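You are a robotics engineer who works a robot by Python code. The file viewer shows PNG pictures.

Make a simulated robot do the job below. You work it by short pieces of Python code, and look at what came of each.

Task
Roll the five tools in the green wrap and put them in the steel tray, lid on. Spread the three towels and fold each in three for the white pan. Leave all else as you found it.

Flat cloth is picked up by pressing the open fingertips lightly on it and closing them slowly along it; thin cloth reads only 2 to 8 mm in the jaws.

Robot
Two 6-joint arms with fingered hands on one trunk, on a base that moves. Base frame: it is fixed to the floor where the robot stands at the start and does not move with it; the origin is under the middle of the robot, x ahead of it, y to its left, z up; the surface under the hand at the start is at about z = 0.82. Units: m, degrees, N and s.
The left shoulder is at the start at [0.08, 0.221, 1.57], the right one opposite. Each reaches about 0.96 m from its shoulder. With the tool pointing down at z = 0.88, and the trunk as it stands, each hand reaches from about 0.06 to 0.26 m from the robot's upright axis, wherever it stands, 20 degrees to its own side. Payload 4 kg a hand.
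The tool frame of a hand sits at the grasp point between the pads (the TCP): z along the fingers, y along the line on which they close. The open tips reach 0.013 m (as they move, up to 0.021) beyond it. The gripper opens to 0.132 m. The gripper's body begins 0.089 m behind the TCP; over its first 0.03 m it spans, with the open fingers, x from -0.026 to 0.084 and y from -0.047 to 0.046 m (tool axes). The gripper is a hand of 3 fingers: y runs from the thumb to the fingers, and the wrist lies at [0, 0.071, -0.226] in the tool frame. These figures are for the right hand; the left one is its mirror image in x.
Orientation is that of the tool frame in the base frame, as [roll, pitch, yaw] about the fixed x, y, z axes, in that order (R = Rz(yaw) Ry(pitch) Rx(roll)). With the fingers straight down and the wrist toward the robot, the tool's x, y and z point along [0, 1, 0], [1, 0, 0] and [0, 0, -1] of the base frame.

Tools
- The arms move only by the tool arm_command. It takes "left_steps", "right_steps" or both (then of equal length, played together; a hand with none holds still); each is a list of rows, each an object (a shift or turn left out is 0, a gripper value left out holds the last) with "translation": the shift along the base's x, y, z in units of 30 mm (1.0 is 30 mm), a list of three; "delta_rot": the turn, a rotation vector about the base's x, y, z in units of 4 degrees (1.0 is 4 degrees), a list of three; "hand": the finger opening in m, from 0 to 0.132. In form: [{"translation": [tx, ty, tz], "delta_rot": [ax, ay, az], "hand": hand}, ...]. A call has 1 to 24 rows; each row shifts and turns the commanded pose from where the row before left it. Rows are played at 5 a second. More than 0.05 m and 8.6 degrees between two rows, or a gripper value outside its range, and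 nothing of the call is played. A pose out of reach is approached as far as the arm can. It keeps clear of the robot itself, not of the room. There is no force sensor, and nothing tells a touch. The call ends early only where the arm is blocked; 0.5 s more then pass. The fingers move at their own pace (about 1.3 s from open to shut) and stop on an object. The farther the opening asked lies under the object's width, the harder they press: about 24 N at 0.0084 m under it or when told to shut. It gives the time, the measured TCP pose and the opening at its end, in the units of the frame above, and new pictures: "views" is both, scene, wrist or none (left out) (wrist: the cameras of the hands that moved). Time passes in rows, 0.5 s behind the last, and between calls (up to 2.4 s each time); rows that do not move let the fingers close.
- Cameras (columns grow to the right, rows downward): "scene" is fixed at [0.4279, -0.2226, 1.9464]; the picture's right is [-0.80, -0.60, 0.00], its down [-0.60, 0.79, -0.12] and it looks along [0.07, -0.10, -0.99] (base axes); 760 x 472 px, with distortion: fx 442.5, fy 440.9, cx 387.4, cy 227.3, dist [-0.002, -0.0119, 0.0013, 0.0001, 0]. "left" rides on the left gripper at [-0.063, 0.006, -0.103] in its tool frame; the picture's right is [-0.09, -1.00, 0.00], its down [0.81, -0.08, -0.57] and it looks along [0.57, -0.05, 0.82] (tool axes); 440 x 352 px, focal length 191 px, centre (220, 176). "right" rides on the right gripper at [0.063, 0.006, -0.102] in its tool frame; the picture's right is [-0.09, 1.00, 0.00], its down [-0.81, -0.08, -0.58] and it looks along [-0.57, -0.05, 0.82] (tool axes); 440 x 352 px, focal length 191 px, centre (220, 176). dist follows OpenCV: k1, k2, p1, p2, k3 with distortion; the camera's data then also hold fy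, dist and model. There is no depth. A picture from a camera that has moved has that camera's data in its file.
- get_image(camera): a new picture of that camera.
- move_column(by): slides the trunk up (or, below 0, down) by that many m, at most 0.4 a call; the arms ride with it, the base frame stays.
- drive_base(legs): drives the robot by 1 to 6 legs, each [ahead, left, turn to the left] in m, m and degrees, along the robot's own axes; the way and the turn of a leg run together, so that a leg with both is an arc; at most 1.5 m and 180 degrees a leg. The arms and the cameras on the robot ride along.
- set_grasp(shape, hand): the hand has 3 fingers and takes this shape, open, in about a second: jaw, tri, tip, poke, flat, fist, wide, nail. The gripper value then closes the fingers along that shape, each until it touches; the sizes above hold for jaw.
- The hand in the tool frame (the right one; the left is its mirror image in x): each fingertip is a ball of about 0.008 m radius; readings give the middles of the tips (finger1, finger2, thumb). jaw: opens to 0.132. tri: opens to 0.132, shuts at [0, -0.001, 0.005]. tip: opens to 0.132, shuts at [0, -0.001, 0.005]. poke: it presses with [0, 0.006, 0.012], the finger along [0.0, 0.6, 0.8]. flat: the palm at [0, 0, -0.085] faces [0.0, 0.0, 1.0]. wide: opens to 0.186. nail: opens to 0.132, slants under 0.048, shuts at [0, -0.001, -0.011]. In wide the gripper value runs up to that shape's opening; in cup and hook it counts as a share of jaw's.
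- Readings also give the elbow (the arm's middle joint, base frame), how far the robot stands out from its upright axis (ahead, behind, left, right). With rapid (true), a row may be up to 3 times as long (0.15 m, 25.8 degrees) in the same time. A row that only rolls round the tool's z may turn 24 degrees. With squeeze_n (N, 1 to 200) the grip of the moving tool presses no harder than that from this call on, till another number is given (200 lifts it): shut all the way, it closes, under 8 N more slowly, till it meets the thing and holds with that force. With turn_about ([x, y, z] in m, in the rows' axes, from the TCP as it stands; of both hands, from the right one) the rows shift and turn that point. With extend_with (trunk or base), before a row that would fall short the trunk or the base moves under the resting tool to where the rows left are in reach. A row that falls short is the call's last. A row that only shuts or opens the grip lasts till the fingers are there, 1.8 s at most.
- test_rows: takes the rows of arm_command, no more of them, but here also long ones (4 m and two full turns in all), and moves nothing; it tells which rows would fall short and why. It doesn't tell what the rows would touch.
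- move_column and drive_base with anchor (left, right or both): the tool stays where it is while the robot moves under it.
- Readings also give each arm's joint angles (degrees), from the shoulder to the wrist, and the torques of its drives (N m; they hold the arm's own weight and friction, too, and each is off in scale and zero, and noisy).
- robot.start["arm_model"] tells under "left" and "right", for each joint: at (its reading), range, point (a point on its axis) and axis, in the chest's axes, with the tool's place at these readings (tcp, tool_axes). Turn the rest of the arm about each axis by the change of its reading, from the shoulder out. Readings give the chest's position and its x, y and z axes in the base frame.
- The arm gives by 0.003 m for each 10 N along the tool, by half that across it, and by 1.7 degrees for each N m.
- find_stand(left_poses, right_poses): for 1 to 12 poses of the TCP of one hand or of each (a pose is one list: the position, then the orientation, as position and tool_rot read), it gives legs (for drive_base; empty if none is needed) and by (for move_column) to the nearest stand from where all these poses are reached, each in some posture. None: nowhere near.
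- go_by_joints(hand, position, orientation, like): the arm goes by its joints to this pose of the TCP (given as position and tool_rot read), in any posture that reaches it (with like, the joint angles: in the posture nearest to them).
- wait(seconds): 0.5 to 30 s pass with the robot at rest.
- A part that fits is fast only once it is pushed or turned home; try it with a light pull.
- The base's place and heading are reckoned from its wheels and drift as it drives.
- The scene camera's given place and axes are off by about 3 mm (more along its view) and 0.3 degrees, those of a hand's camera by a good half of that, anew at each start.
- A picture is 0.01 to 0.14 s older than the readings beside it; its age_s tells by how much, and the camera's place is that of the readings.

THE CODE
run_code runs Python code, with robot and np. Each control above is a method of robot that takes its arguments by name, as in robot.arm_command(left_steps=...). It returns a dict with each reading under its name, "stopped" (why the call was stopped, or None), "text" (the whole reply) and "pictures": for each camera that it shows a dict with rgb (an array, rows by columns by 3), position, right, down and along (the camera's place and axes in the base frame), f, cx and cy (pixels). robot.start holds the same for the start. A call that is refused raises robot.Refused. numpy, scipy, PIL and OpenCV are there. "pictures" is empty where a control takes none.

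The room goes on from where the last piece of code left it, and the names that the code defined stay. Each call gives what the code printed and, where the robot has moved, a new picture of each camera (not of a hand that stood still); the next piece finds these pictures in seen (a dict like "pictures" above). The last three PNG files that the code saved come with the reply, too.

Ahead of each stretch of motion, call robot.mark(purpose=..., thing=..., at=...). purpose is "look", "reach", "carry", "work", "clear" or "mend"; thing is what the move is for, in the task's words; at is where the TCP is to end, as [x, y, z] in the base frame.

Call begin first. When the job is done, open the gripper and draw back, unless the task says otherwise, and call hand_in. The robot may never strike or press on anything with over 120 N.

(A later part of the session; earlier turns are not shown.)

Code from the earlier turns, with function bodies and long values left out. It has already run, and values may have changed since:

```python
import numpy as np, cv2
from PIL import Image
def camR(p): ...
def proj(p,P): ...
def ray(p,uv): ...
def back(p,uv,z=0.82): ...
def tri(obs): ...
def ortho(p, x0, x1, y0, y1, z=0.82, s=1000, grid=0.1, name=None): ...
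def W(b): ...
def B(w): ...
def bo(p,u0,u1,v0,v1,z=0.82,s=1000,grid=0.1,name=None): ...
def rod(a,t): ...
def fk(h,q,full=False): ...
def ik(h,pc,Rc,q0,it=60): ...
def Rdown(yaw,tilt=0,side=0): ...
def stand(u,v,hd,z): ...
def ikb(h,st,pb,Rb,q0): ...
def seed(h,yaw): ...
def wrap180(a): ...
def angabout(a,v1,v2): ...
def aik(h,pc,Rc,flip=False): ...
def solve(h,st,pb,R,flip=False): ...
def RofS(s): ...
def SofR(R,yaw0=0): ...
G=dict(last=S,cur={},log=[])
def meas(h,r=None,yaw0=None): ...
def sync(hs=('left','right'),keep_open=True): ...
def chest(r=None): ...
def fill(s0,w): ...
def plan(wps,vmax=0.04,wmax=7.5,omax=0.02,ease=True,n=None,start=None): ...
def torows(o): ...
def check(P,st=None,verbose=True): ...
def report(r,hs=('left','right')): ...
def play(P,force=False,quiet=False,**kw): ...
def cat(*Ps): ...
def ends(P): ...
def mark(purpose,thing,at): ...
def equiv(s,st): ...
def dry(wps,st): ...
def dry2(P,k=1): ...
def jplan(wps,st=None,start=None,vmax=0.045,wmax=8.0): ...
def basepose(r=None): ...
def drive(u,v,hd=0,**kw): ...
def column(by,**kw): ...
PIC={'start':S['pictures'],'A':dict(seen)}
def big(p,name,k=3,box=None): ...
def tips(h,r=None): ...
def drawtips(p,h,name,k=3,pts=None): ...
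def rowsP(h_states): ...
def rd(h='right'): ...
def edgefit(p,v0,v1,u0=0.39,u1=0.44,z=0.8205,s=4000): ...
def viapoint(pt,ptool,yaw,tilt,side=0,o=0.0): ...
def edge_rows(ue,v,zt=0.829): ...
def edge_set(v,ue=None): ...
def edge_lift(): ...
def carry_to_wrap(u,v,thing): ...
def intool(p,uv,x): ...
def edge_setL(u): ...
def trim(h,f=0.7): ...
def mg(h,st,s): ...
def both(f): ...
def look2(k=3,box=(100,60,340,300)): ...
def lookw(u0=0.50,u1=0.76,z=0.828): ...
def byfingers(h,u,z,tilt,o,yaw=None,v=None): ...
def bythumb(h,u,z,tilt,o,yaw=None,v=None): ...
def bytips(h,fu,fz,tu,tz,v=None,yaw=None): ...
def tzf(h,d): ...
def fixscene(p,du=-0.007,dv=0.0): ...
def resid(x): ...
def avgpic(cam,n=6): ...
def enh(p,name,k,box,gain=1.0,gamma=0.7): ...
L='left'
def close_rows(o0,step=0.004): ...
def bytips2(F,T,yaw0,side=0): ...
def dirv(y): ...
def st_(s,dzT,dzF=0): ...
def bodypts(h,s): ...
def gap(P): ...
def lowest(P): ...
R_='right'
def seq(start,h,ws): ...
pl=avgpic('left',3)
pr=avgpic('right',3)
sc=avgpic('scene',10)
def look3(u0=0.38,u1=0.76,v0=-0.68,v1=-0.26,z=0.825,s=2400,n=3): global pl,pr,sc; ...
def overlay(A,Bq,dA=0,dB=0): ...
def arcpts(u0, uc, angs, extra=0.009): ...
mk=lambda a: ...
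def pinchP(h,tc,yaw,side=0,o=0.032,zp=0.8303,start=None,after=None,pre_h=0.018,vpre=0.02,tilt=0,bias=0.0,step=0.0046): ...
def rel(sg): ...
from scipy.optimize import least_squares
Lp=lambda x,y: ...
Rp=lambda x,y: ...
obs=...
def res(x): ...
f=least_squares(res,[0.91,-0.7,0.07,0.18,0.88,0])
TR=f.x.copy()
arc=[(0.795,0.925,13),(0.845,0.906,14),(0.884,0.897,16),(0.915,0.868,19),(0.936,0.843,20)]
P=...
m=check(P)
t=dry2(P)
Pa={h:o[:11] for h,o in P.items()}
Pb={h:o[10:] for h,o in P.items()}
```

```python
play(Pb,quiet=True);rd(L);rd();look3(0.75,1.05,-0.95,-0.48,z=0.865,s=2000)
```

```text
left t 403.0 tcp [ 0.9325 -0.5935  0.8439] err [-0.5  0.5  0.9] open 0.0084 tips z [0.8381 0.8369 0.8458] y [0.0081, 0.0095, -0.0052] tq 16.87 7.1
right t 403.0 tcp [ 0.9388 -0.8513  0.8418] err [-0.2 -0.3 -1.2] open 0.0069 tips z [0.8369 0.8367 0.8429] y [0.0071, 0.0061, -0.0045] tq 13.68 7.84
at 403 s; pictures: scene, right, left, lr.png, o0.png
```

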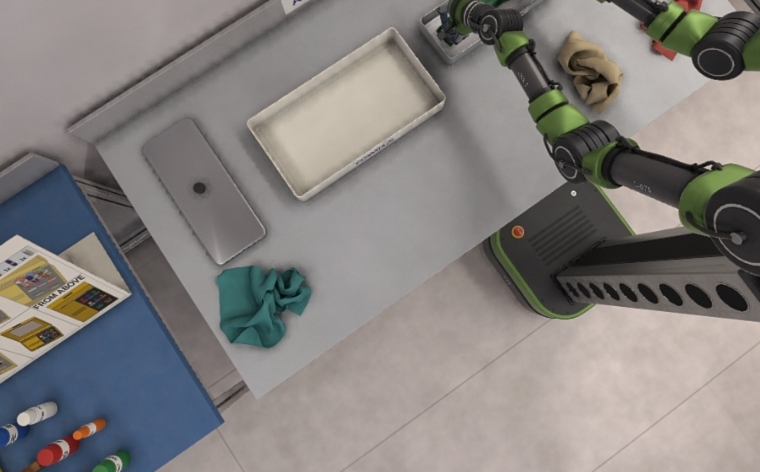

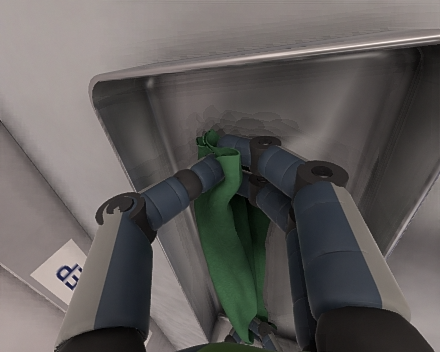

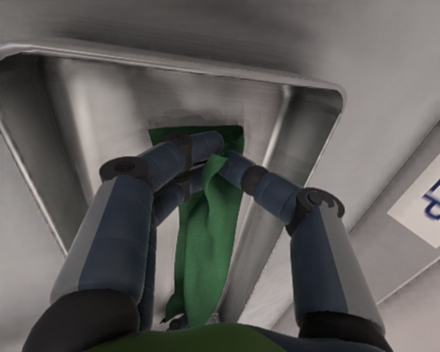

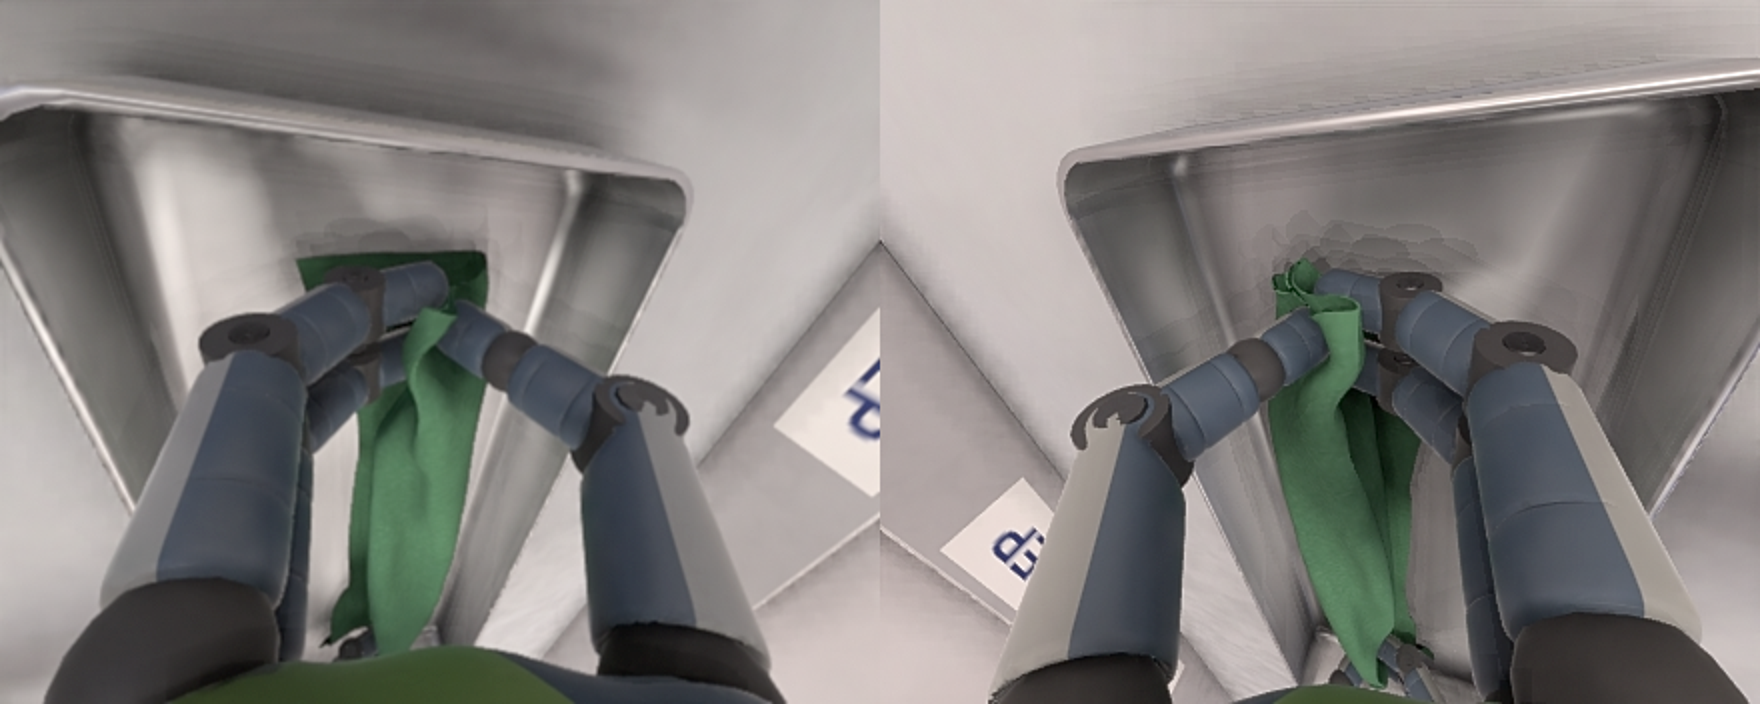

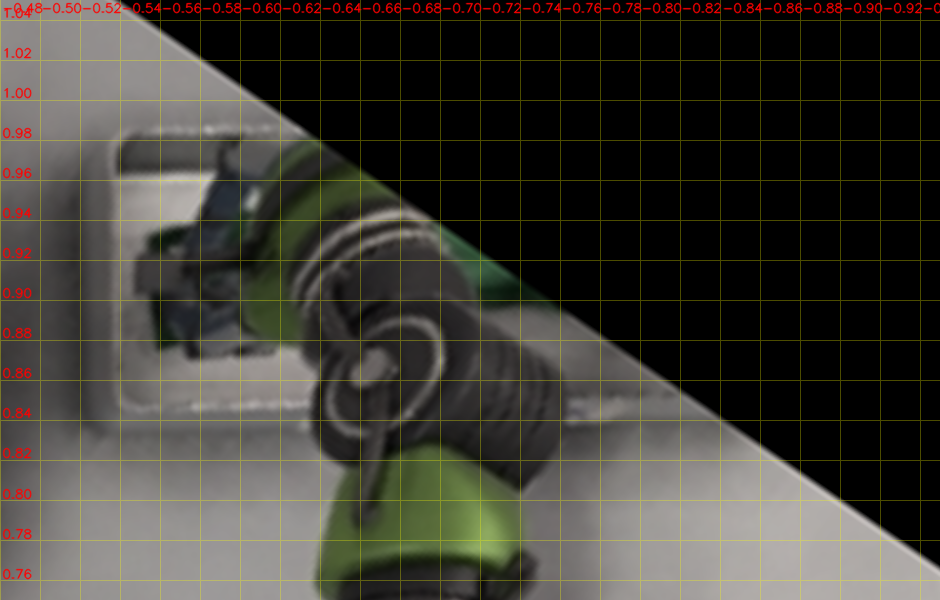

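```python
def rel(sg): return [dict(o=0.012,du=-0.002,dz=-0.001),dict(o=0.022,du=-0.001),dict(o=0.032,dz=0.004),dict(dz=0.016,du=-0.004,o=0.036)]
P2={**seq(G['cur'][L],L,rel(1)),**seq(G['cur'][R_],R_,rel(-1))}
P3=plan({L:[dict(u=0.915,z=0.905,tilt=16),dict(u=0.86,z=0.965,v=-0.585,tilt=10,yaw=-168)],R_:[dict(u=0.92,z=0.905,tilt=16),dict(u=0.86,z=0.965,v=-0.86,tilt=12,yaw=175)]},vmax=[0.025,0.035],start=ends(P2))
P=cat(P2,P3);check(P)
mark('clear','green wrap',[0.86,-0.722,0.965])
play(P,quiet=True);rd(L);rd();look3(0.75,1.05,-0.95,-0.48,z=0.865,s=2000)
Image.fromarray(np.vstack([bo(p,0.80,1.02,-0.94,-0.46,z=0.835,s=2400,grid=0.02) for p in (pl,pr)])).save('o1.png');PIC['roll']=(pl,pr)
```

```text
left rows 10 margin 13 at 8 max joint step 8 end q [-11, 19, 91, -20, -64, -156]
right rows 10 margin 10 at 8 max joint step 8 end q [-13, 19, 92, -16, -60, -161]
left t 405.9 tcp [ 0.8611 -0.5874  0.965 ] err [ 1.1 -2.4  0. ] open 0.0364 tips z [0.9555 0.9557 0.9656] y [0.0261, 0.026, -0.0267] tq 16.27 6.62
right t 405.9 tcp [ 0.8618 -0.8589  0.9629] err [ 1.8  1.1 -2.1] open 0.0371 tips z [0.9522 0.9524 0.9644] y [0.0266, 0.0267, -0.0273] tq 11.95 7.96
at 406 s; pictures: scene, right, left, lr.png, o0.png, o1.png
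```

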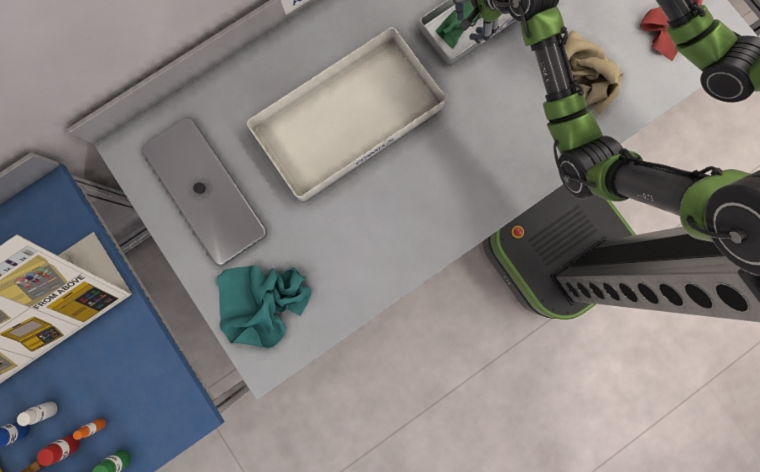

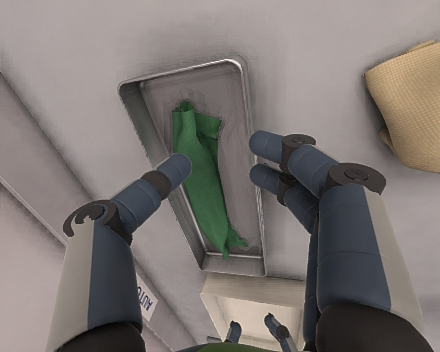

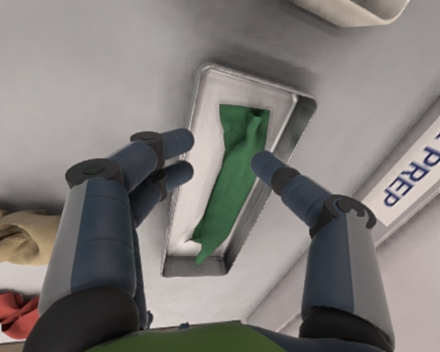

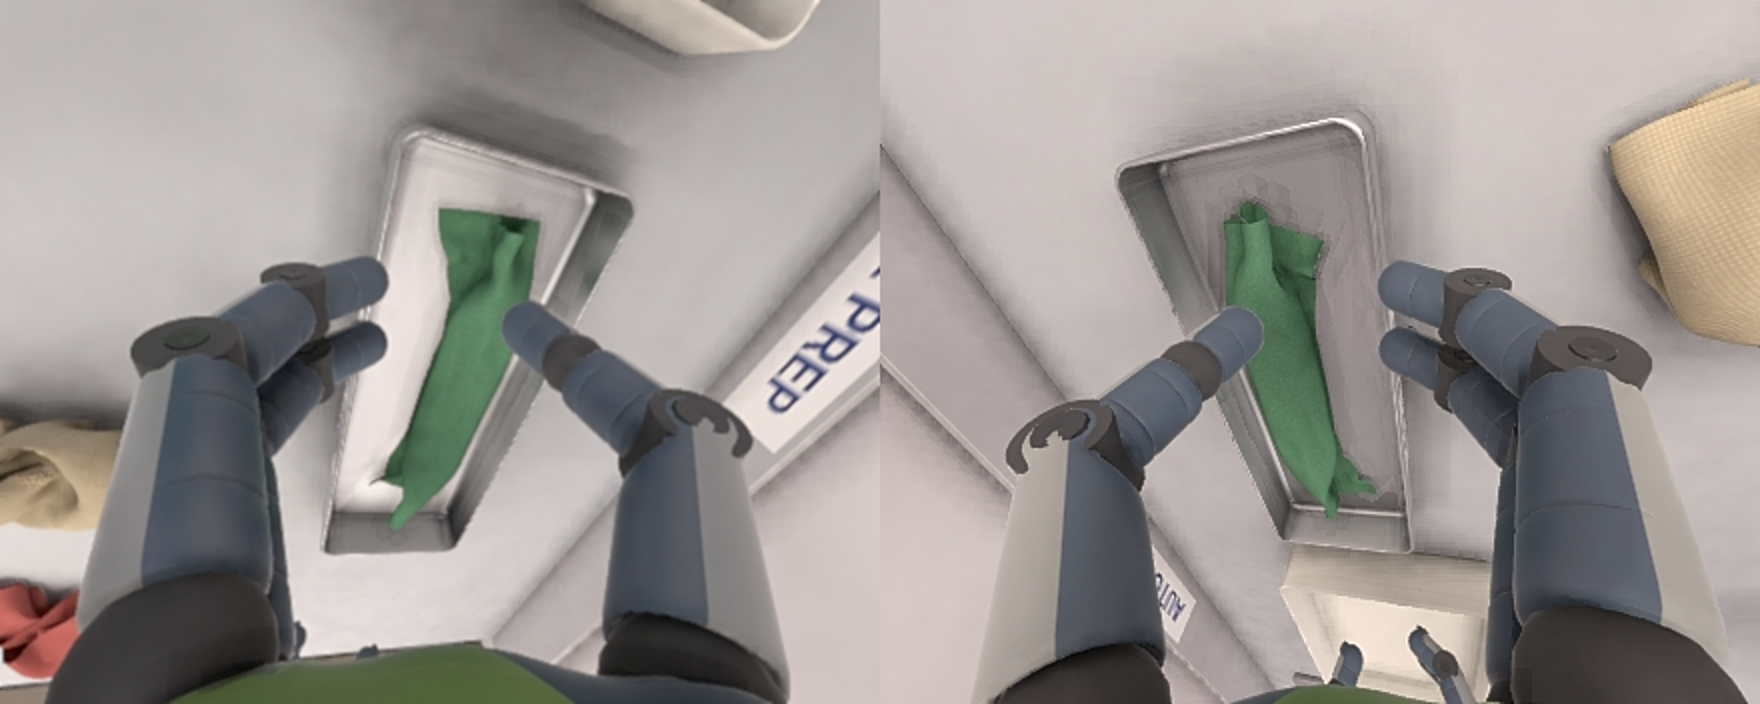

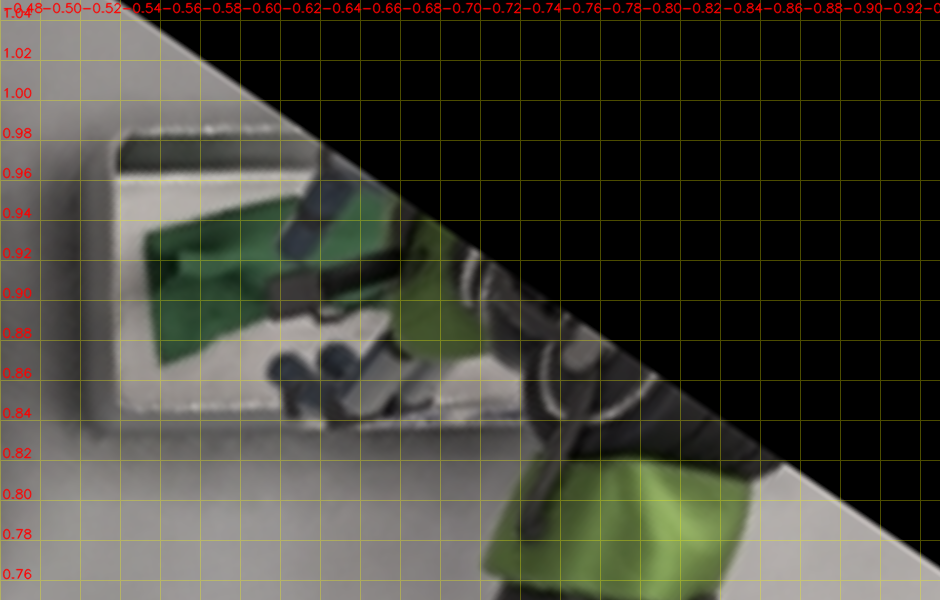

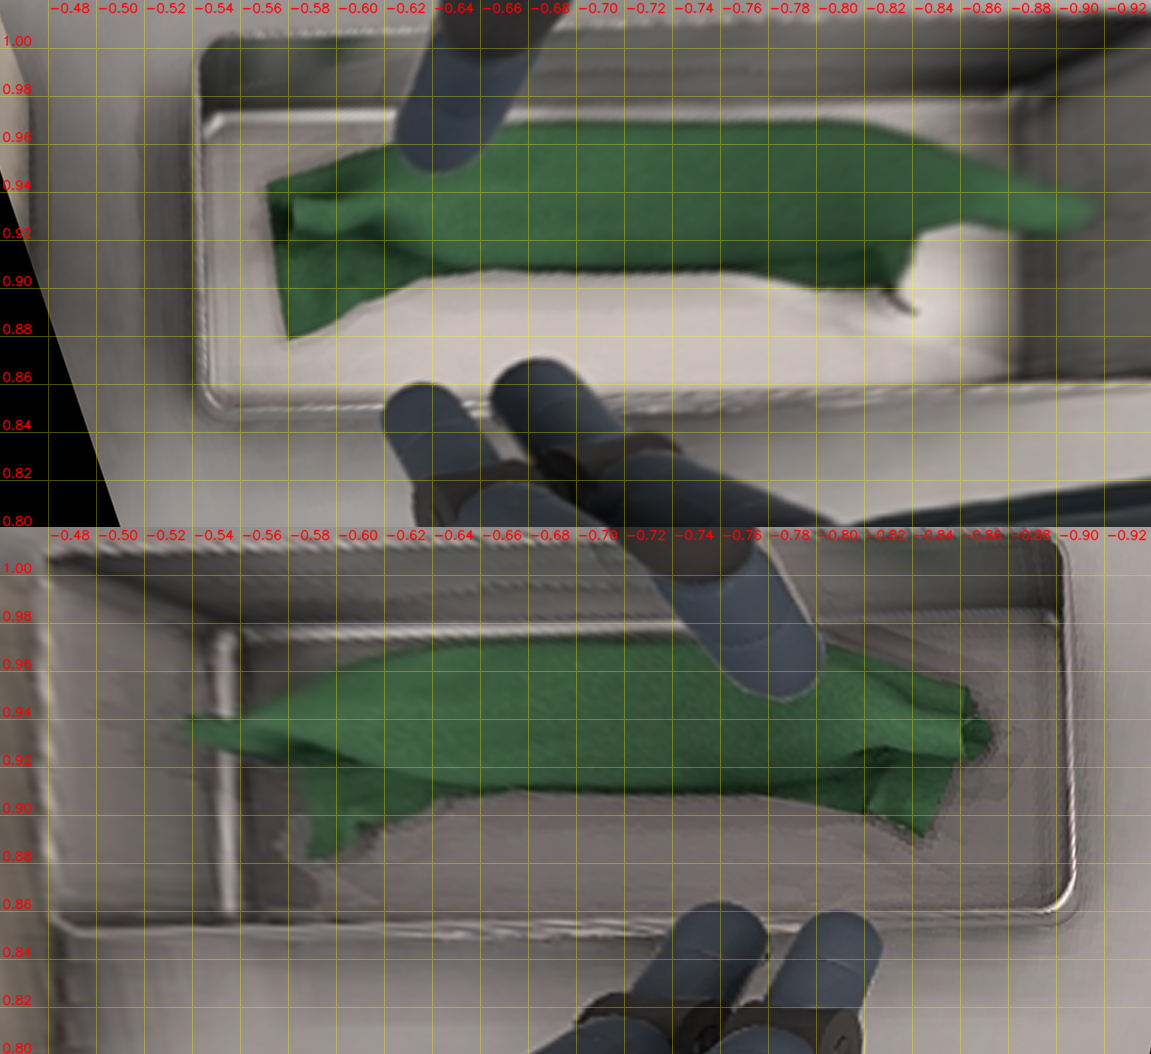

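```python
for a,b in [((512,230),(1332,518)),((395,528),(1253,222))]:
    X,r_=tri([Lp(*a),Rp(*b)]);print('fin',np.round(B(X),3),r_)
sc=avgpic('scene',8)
Image.fromarray(bo(fixscene(sc),0.70,1.18,0.04,0.32,z=0.83,s=2000,grid=0.02)).save('o0.png')
best=[]
for bu in (0.16,0.187,0.21):
  for bv in (-0.42,-0.46,-0.50,-0.54):
    for hd in (0,):
      for cz in (1.25,1.31,1.37,1.43):
        st=stand(bu,bv,hd,cz)
        for y in (-90,-100,-110,-120):
            m=min(mg(L,st,[0.93,0.178,0.845,y,0,0]),mg(L,st,[0.93,0.178,0.94,y,0,0]),mg(L,st,[0.921,-0.722,0.885,y-88.7,0,0]),mg(L,st,[0.921,-0.722,0.94,y-88.7,0,0]))
            best.append((m,bu,bv,cz,y))
print(sorted(best)[::-1][:15])
```

```text
fin [ 0.921 -0.576  0.857] [array([2.4, 0.9]), array([ 1.4, -0.5])]
fin [ 0.92  -0.868  0.863] [array([0.3, 0.1]), array([ 0.6, -0.2])]
[(-27, 0.21, -0.46, 1.25, -120), (-30, 0.21, -0.46, 1.25, -110), (-32, 0.21, -0.5, 1.25, -120), (-36, 0.21, -0.46, 1.25, -100), (-38, 0.21, -0.5, 1.25, -110), (-41, 0.21, -0.46, 1.31, -120), (-43, 0.21, -0.46, 1.25, -90), (-44, 0.21, -0.46, 1.31, -110), (-45, 0.187, -0.46, 1.25, -120), (-46, 0.21, -0.5, 1.25, -100), (-48, 0.21, -0.5, 1.31, -120), (-48, 0.187, -0.46, 1.25, -110), (-49, 0.21, -0.46, 1.31, -100), (-50, 0.187, -0.5, 1.25, -120), (-52, 0.21, -0.42, 1.25, -120)]
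at 406 s; pictures: o0.png
```

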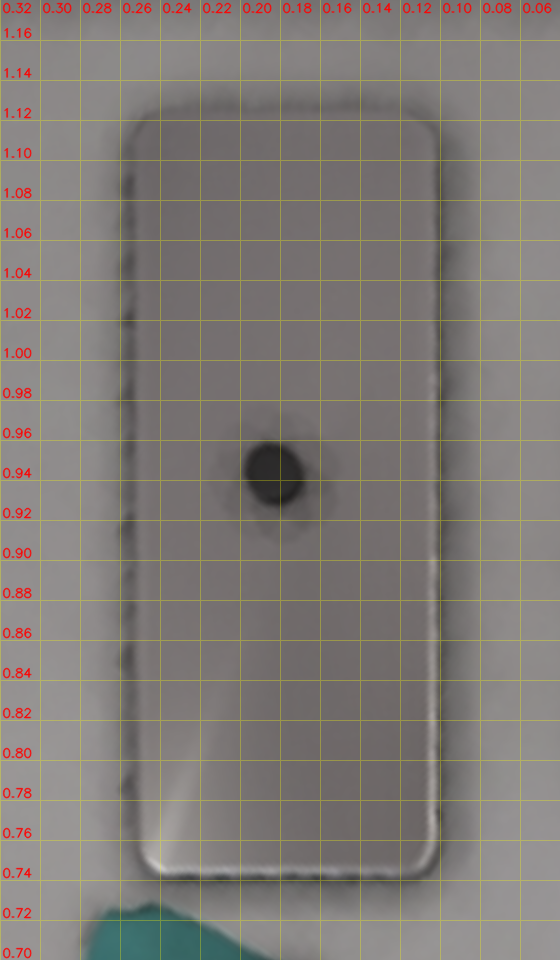

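```python
for bv in (-0.15,-0.2,-0.25):
    st=stand(0.187,bv,-0.6,1.431);print(bv,[mg(L,st,[0.932,0.178,z,y,0,0]) for y in (-90,-100) for z in (0.845,0.94)])
for bv in (-0.68,-0.73,-0.78):
    st=stand(0.187,bv,-0.6,1.431);print(bv,[mg(L,st,[0.921,-0.722,z,y,0,0]) for y in (-179,-189) for z in (0.885,0.94)])
```

```text
-0.15 [-44, 18, -33, 32]
-0.2 [-48, -8, -37, 28]
-0.25 [-55, -15, -44, 16]
-0.68 [19, 24, 14, 10]
-0.73 [22, 17, 6, 4]
-0.78 [14, 12, 0, -1]
at 406 s; pictures: none, as the robot has not moved
```

```python
for cz in (1.36,1.33,1.30):
  for bu in (0.19,0.205):
    st=stand(bu,-0.18,-0.6,cz);s2=stand(bu,-0.68,-0.6,cz)
    print(cz,bu,[mg(L,st,[0.932,0.178,z,y,0,0]) for y in (-90,-100) for z in (0.845,0.94)],[mg(L,s2,[0.921,-0.722,z,y,0,0]) for y in (-179,-189) for z in (0.885,0.94)],
      'R',[mg(R_,st,[0.66,-0.42,0.93,y,10,0]) for y in (150,130)])
```

```text
1.36 0.19 [-12, 24, 23, 28] [23, 19, 10, 8] R [18, 22]
1.36 0.205 [26, 21, 36, 26] [22, 19, 10, 8] R [15, 20]
1.33 0.19 [23, 20, 34, 24] [21, 18, 8, 7] R [15, 19]
1.33 0.205 [30, 18, 34, 22] [20, 18, 8, 7] R [12, 17]
1.3 0.19 [29, 17, 33, 21] [19, 17, 7, 6] R [12, 15]
1.3 0.205 [26, 15, 30, 19] [19, 17, 8, 6] R [9, 14]
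at 406 s; pictures: none, as the robot has not moved
```

```python
mark('reach','lid',[0.932,0.178,0.85])
P=plan({L:[dict(u=0.83,v=-0.45,z=1.015,yaw=-105,tilt=0,side=6,o=0.05)],R_:[dict(u=0.68,v=-0.95,z=1.015,yaw=145,tilt=12,o=0.03)]},vmax=0.035,wmax=8)
if check(P)>0:
    play(P,quiet=True)
    drive(0.2,-0.18,-0.6);column(-0.08)
    look3(0.70,1.18,0.0,0.36,z=0.83,s=1800)
```

```text
left rows 9 margin 16 at 0 max joint step 6 end q [1, 26, 92, -37, -98, -115]
right rows 9 margin 11 at 0 max joint step 5 end q [-13, -2, 127, -36, -85, -143]
base [ 0.2   -0.175 -0.109] stopped None t 411.6
left [0.8404, 0.113, 0.9335] [-104.7, -0.1, 5.8] open 0.0489 err mm [0.0, 0.0, 0.0] [0.0, 0.0, 0.0]
right [0.6915, -0.39, 0.9363] [145.4, 12.2, 0.1] open 0.0317 err mm [0.0, 0.0, 0.0] [0.0, 0.0, 0.0]
t 413.3 chest [0.202, -0.178, 1.351] stopped: None
at 413 s; pictures: scene, right, left, lr.png, o0.png
```

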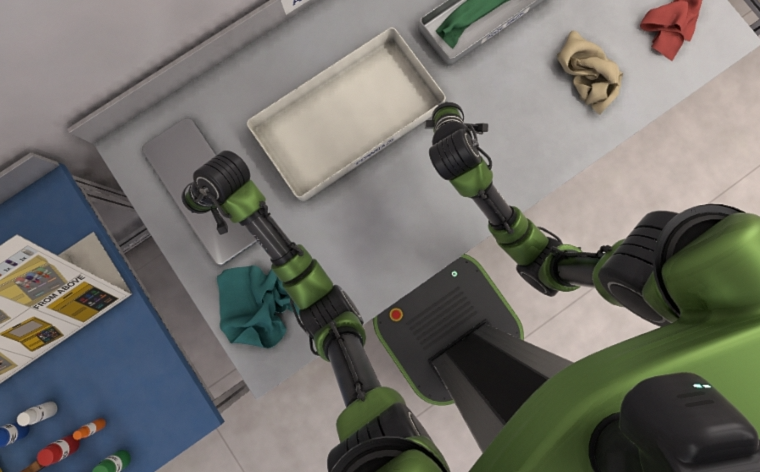

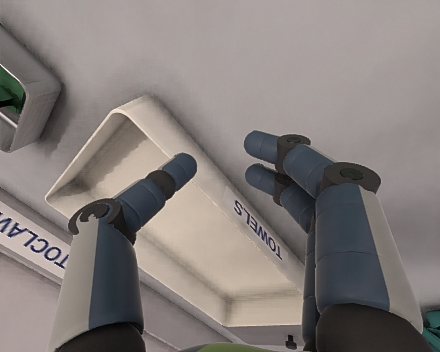

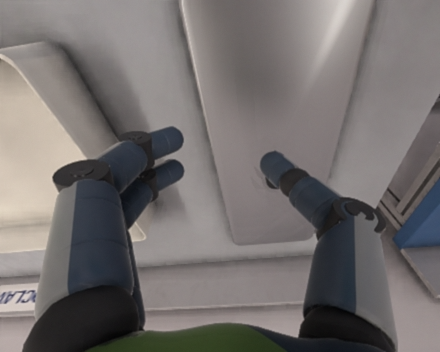

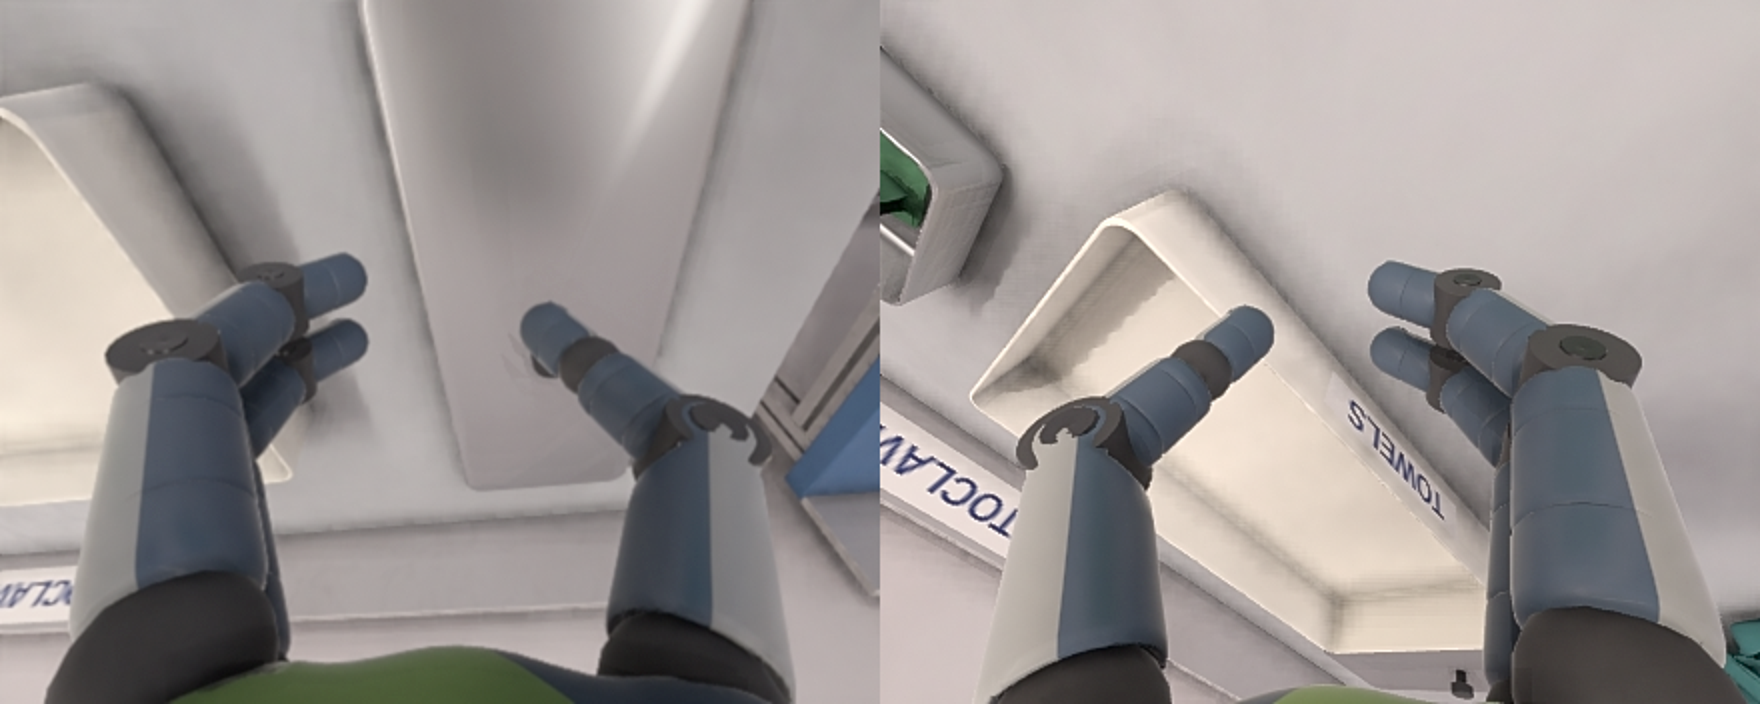

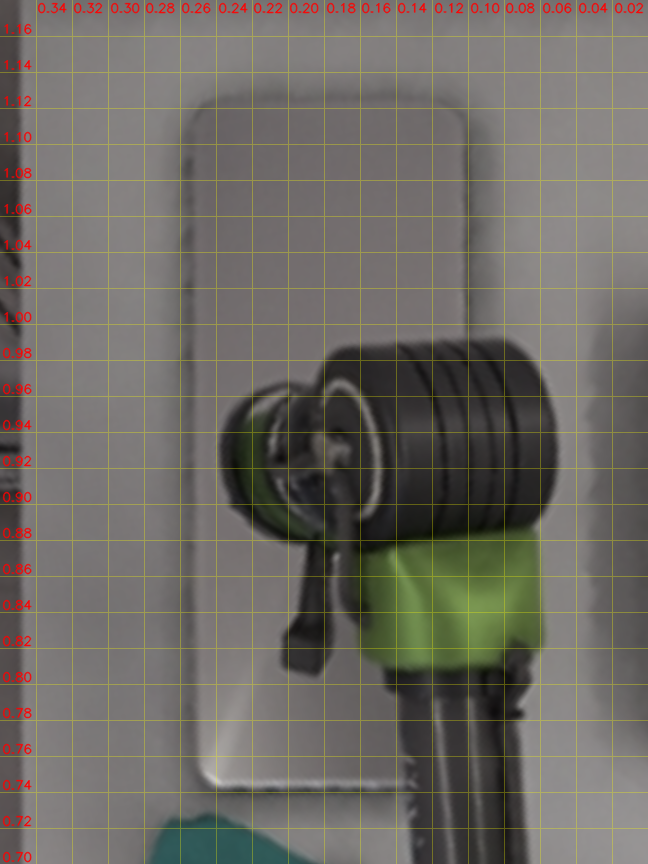

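```python
pr=avgpic('right',10);enh(pr,'r.png',24,(275,328,307,352),1.1)
for q in [(291,334),(291,338),(291,343),(291,349)]:
    o=B(pr['position']);d=B(ray(pr,q)[0]);x=o+d*(0.177-o[1])/d[1];print(q,np.round(x,4))
pl0=pl
P=plan({L:[dict(u=0.918,v=0.173,z=0.895,yaw=-96,tilt=0,side=0,o=0.052)]},vmax=0.025);check(P);play(P,quiet=True);rd(L)
pl=avgpic('left',5);drawtips(pl,L,'l.png',3)
Image.fromarray(np.hstack([bo(p,0.72,1.16,0.07,0.29,z=0.831,s=2200,grid=0.02) for p in (pl0,pl)])).save('o1.png')
```

```text
(291, 334) [0.9388 0.177  0.8299]
(291, 338) [0.9396 0.177  0.8387]
(291, 343) [0.9405 0.177  0.8494]
(291, 349) [0.9416 0.177  0.8618]
left rows 6 margin 17 at 0 max joint step 9 end q [6, 45, 53, -39, -89, -104]
left t 415.1 tcp [0.9168 0.1699 0.8953] err [-1.2 -3.1  0.3] open 0.0508 tips z [0.8904 0.8902 0.8906] y [0.0326, 0.0332, -0.0333] tq 21.55 5.83
at 415 s; pictures: scene, left, r.png, l.png, o1.png
```

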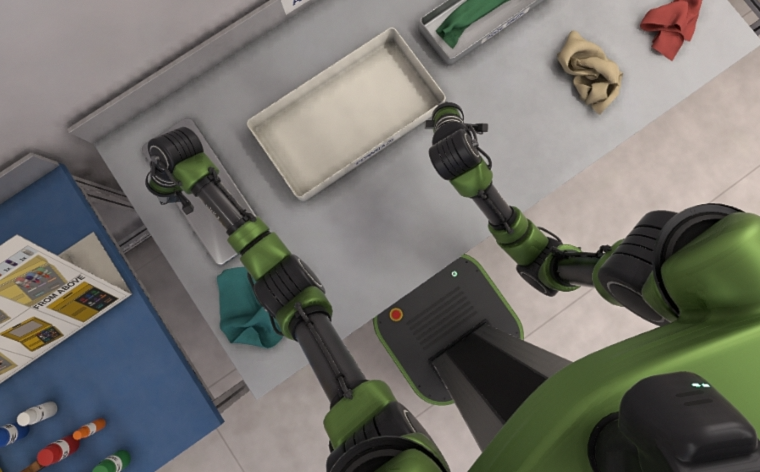

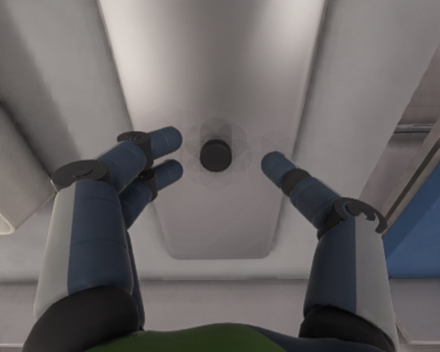

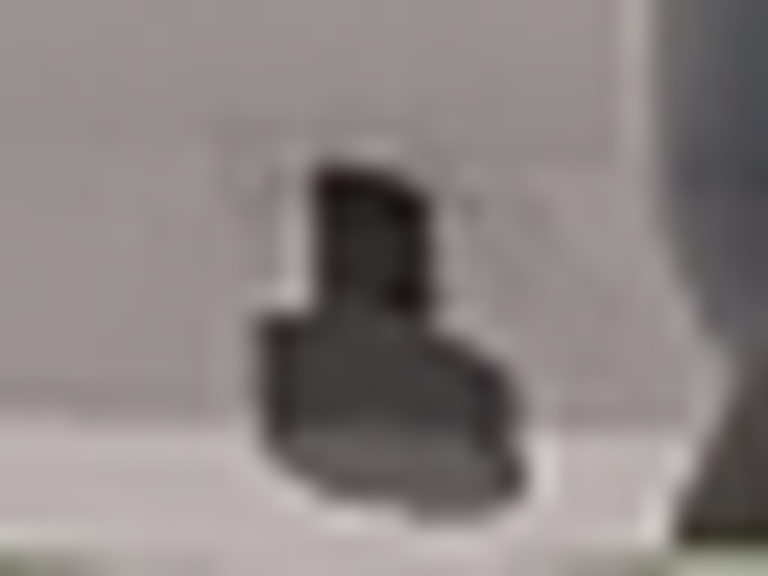

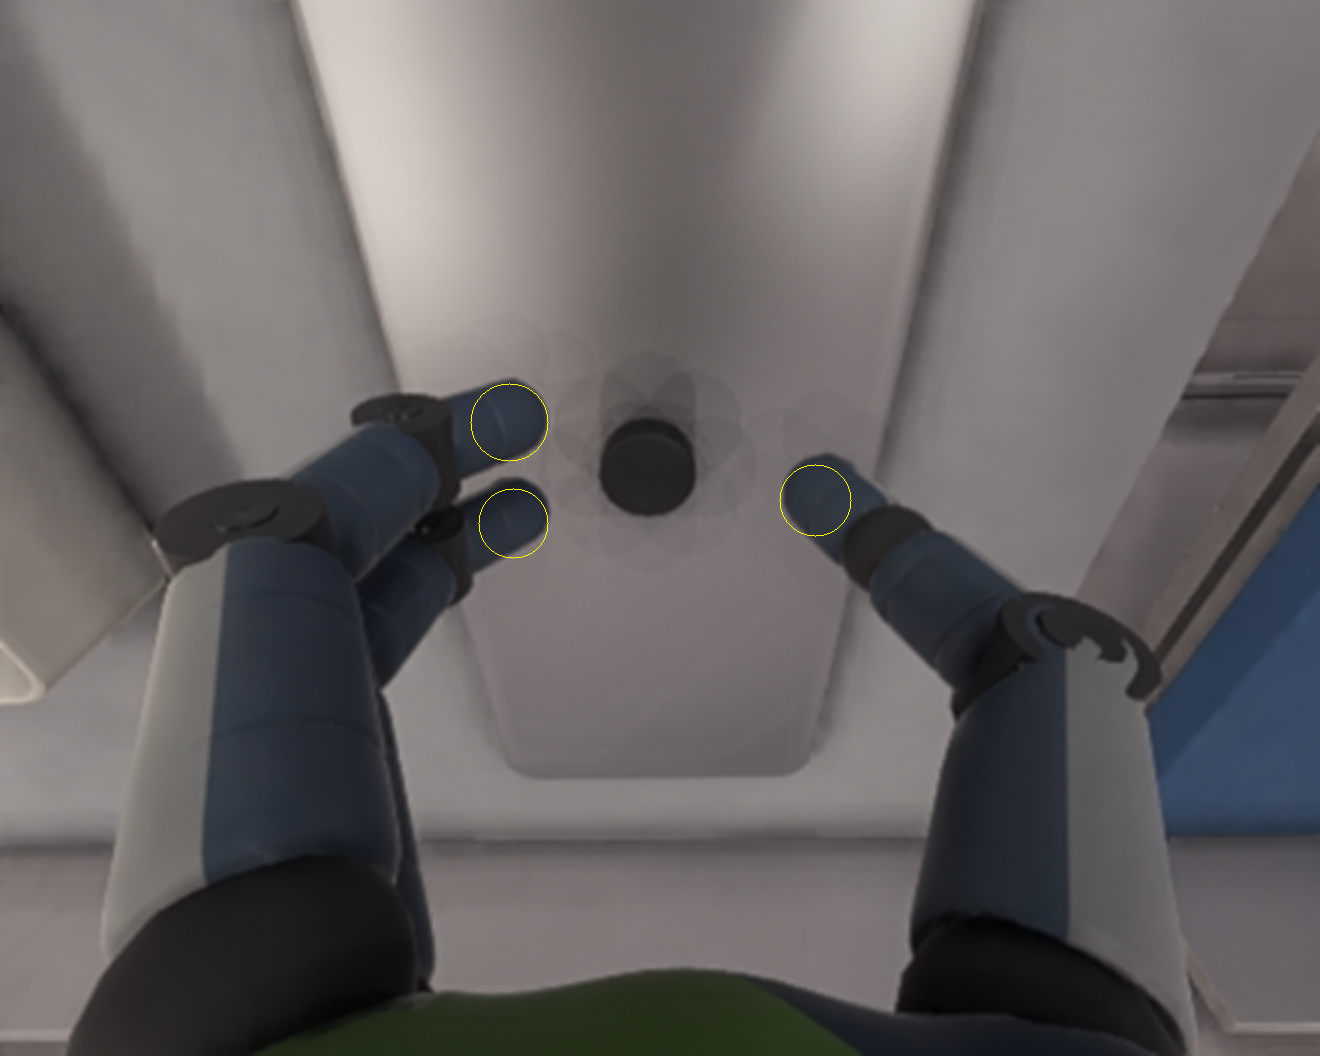

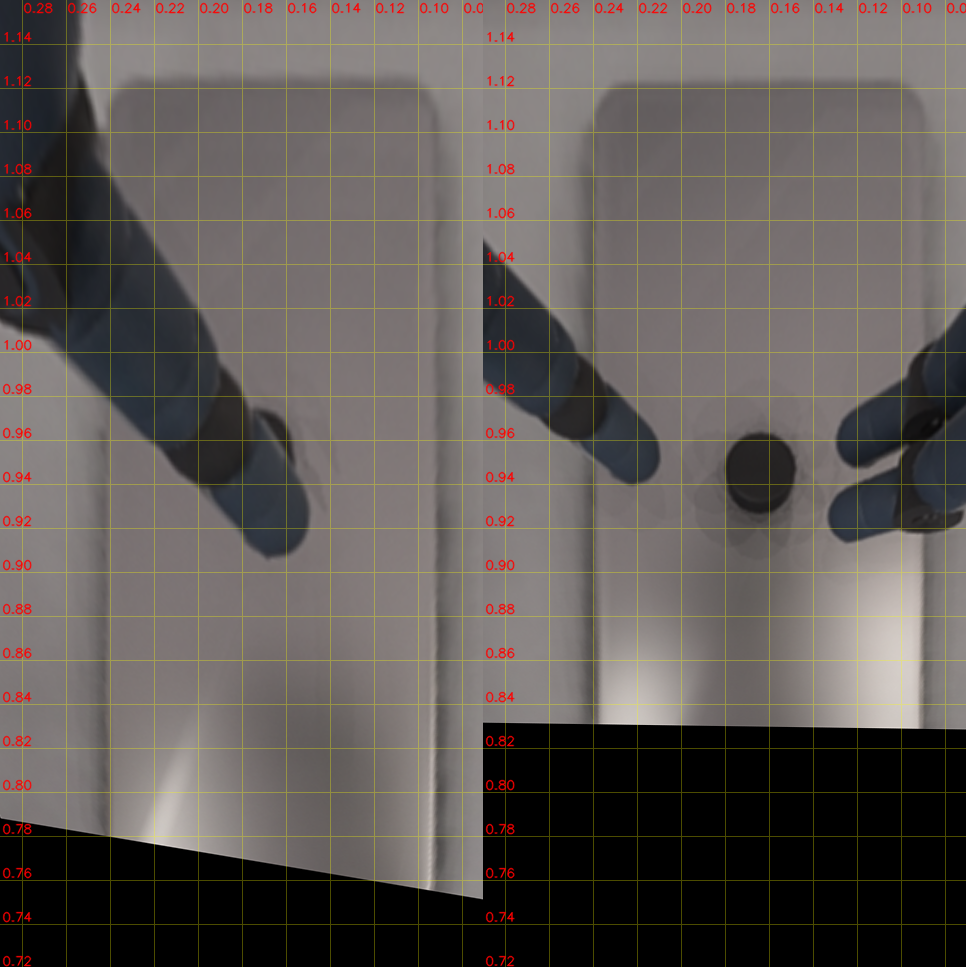

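```python
kc=B(back(pl,(648/3-.33,473/3-.33),0.858));print(kc,np.linalg.norm(B(back(pl,(601/3,473/3),0.858))-B(back(pl,(695/3,473/3),0.858))))
trim(L,0.8)
tc=kc-dirv(-96)*0.0016
P=plan({L:[dict(u=tc[0],v=tc[1],z=0.872,o=0.042),dict(z=0.8562,o=0.04)]},vmax=[0.015,0.009]);check(P)
play(P,quiet=True);rd(L)
pl=avgpic('left',3);drawtips(pl,L,'l.png',3)
pr=avgpic('right',6);enh(pr,'r.png',12,(260,312,324,352),1.1)
```

```text
[0.93127038 0.16536446 0.858     ] 0.02614775167365896
left rows 5 margin 25 at 0 max joint step 6 end q [5, 48, 40, -40, -82, -97]
left t 416.5 tcp [0.9324 0.1671 0.855 ] err [ 1.   0.2 -1.2] open 0.0392 tips z [0.8499 0.8497 0.8515] y [0.0279, 0.0275, -0.0285] tq 23.26 6.41
at 417 s; pictures: scene, left, l.png, r.png
```

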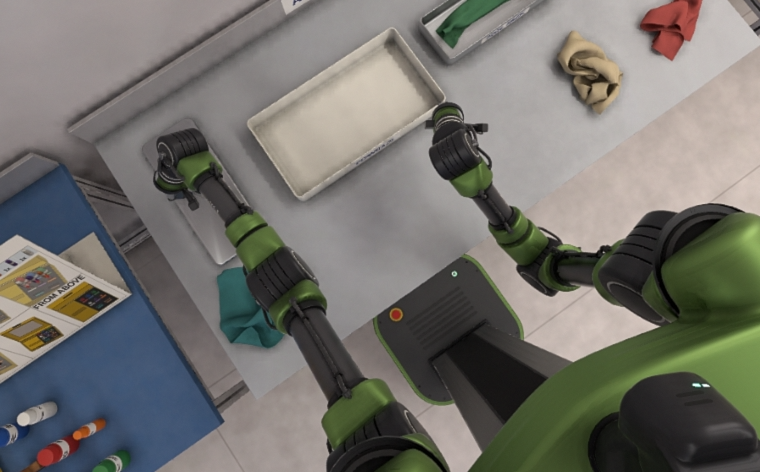

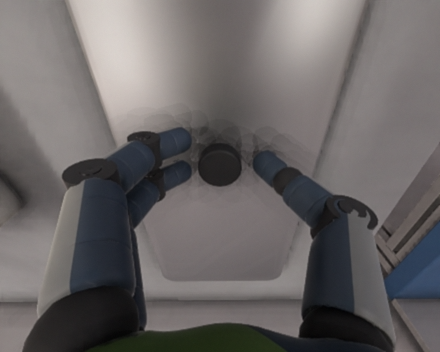

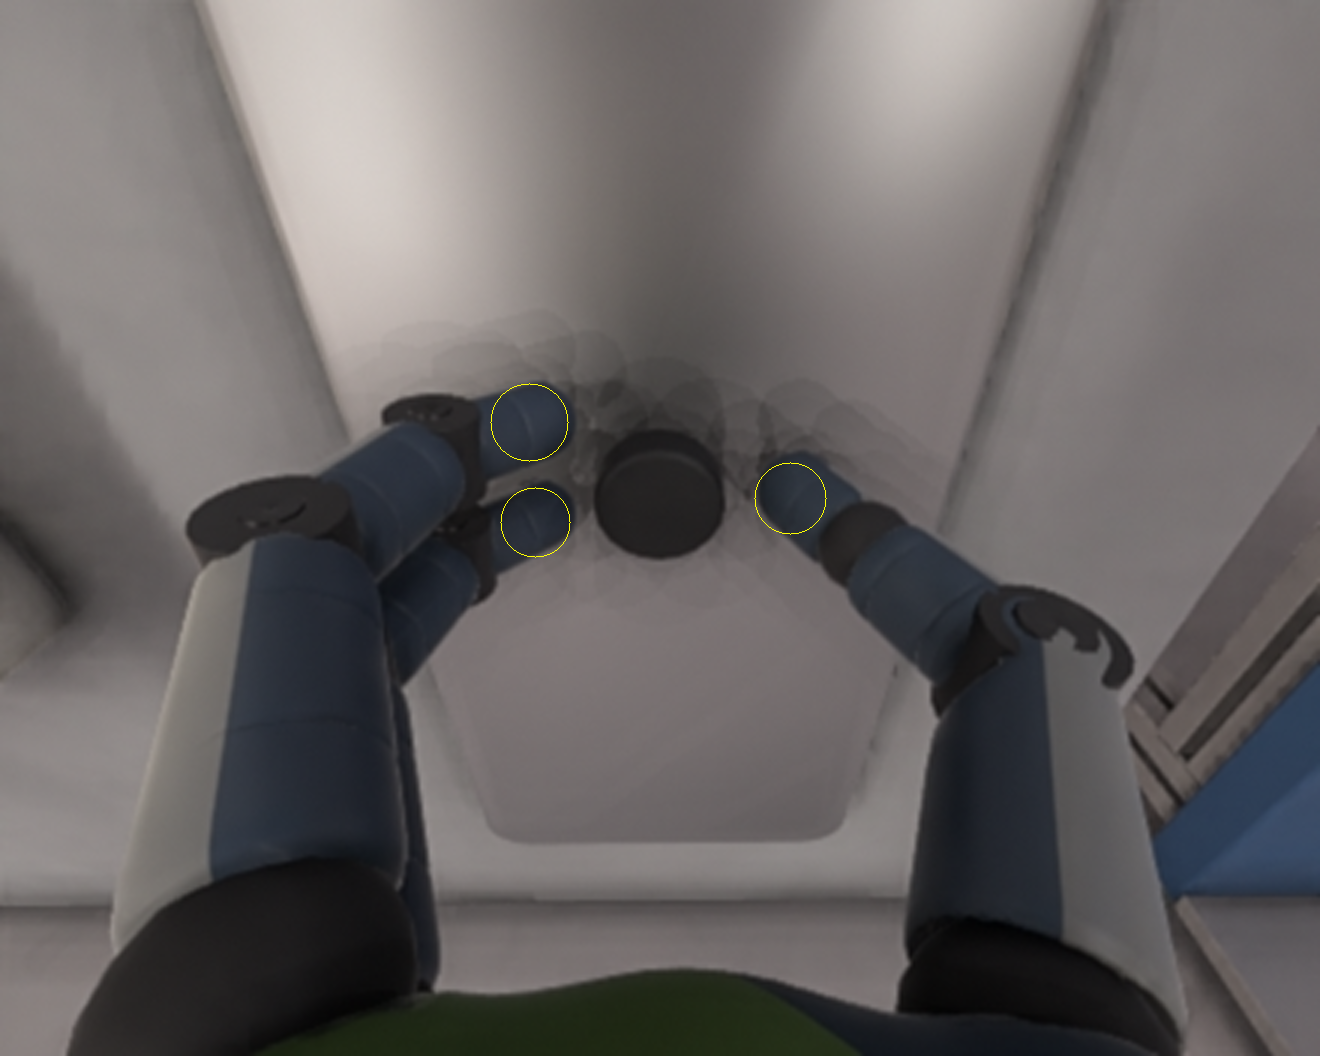

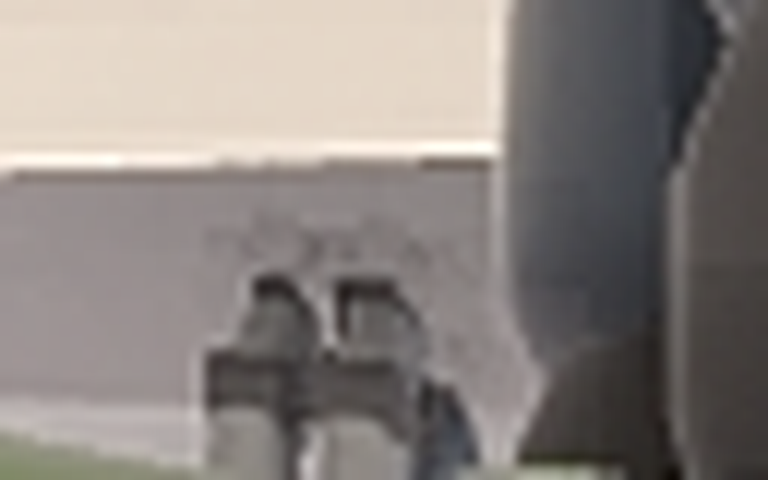

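```python
for z in (0.855,0.858,0.861):print(z,np.round(B(back(pl,(659/3-.33,505/3-.33),z)),4),round(np.linalg.norm(B(back(pl,(594/3,500/3),z))-B(back(pl,(725/3,500/3),z))),4))
P=seq(G['cur'][L],L,[dict(o=0.032,dz=0.0008),dict(o=0.026),dict(o=0.0),dict(dz=0.004),dict(dz=0.01),dict(dz=0.016)])
play(P,quiet=True,squeeze_n=32);rd(L)
pl=avgpic('left',5);drawtips(pl,L,'l.png',3)
pr=avgpic('right',6);enh(pr,'r.png',6,(200,300,400,352),1.1)
```

```text
0.855 [0.9346 0.1669 0.855 ] 0.0278
0.858 [0.9327 0.1669 0.858 ] 0.027
0.861 [0.9308 0.1669 0.861 ] 0.0262
left t 419.7 tcp [0.931  0.1664 0.8864] err [-0.5 -0.5 -0.6] open 0.0234 tips z [0.8824 0.8814 0.8849] y [0.0159, 0.0197, -0.0155] tq 24.09 7.29
at 420 s; pictures: scene, left, l.png, r.png
```

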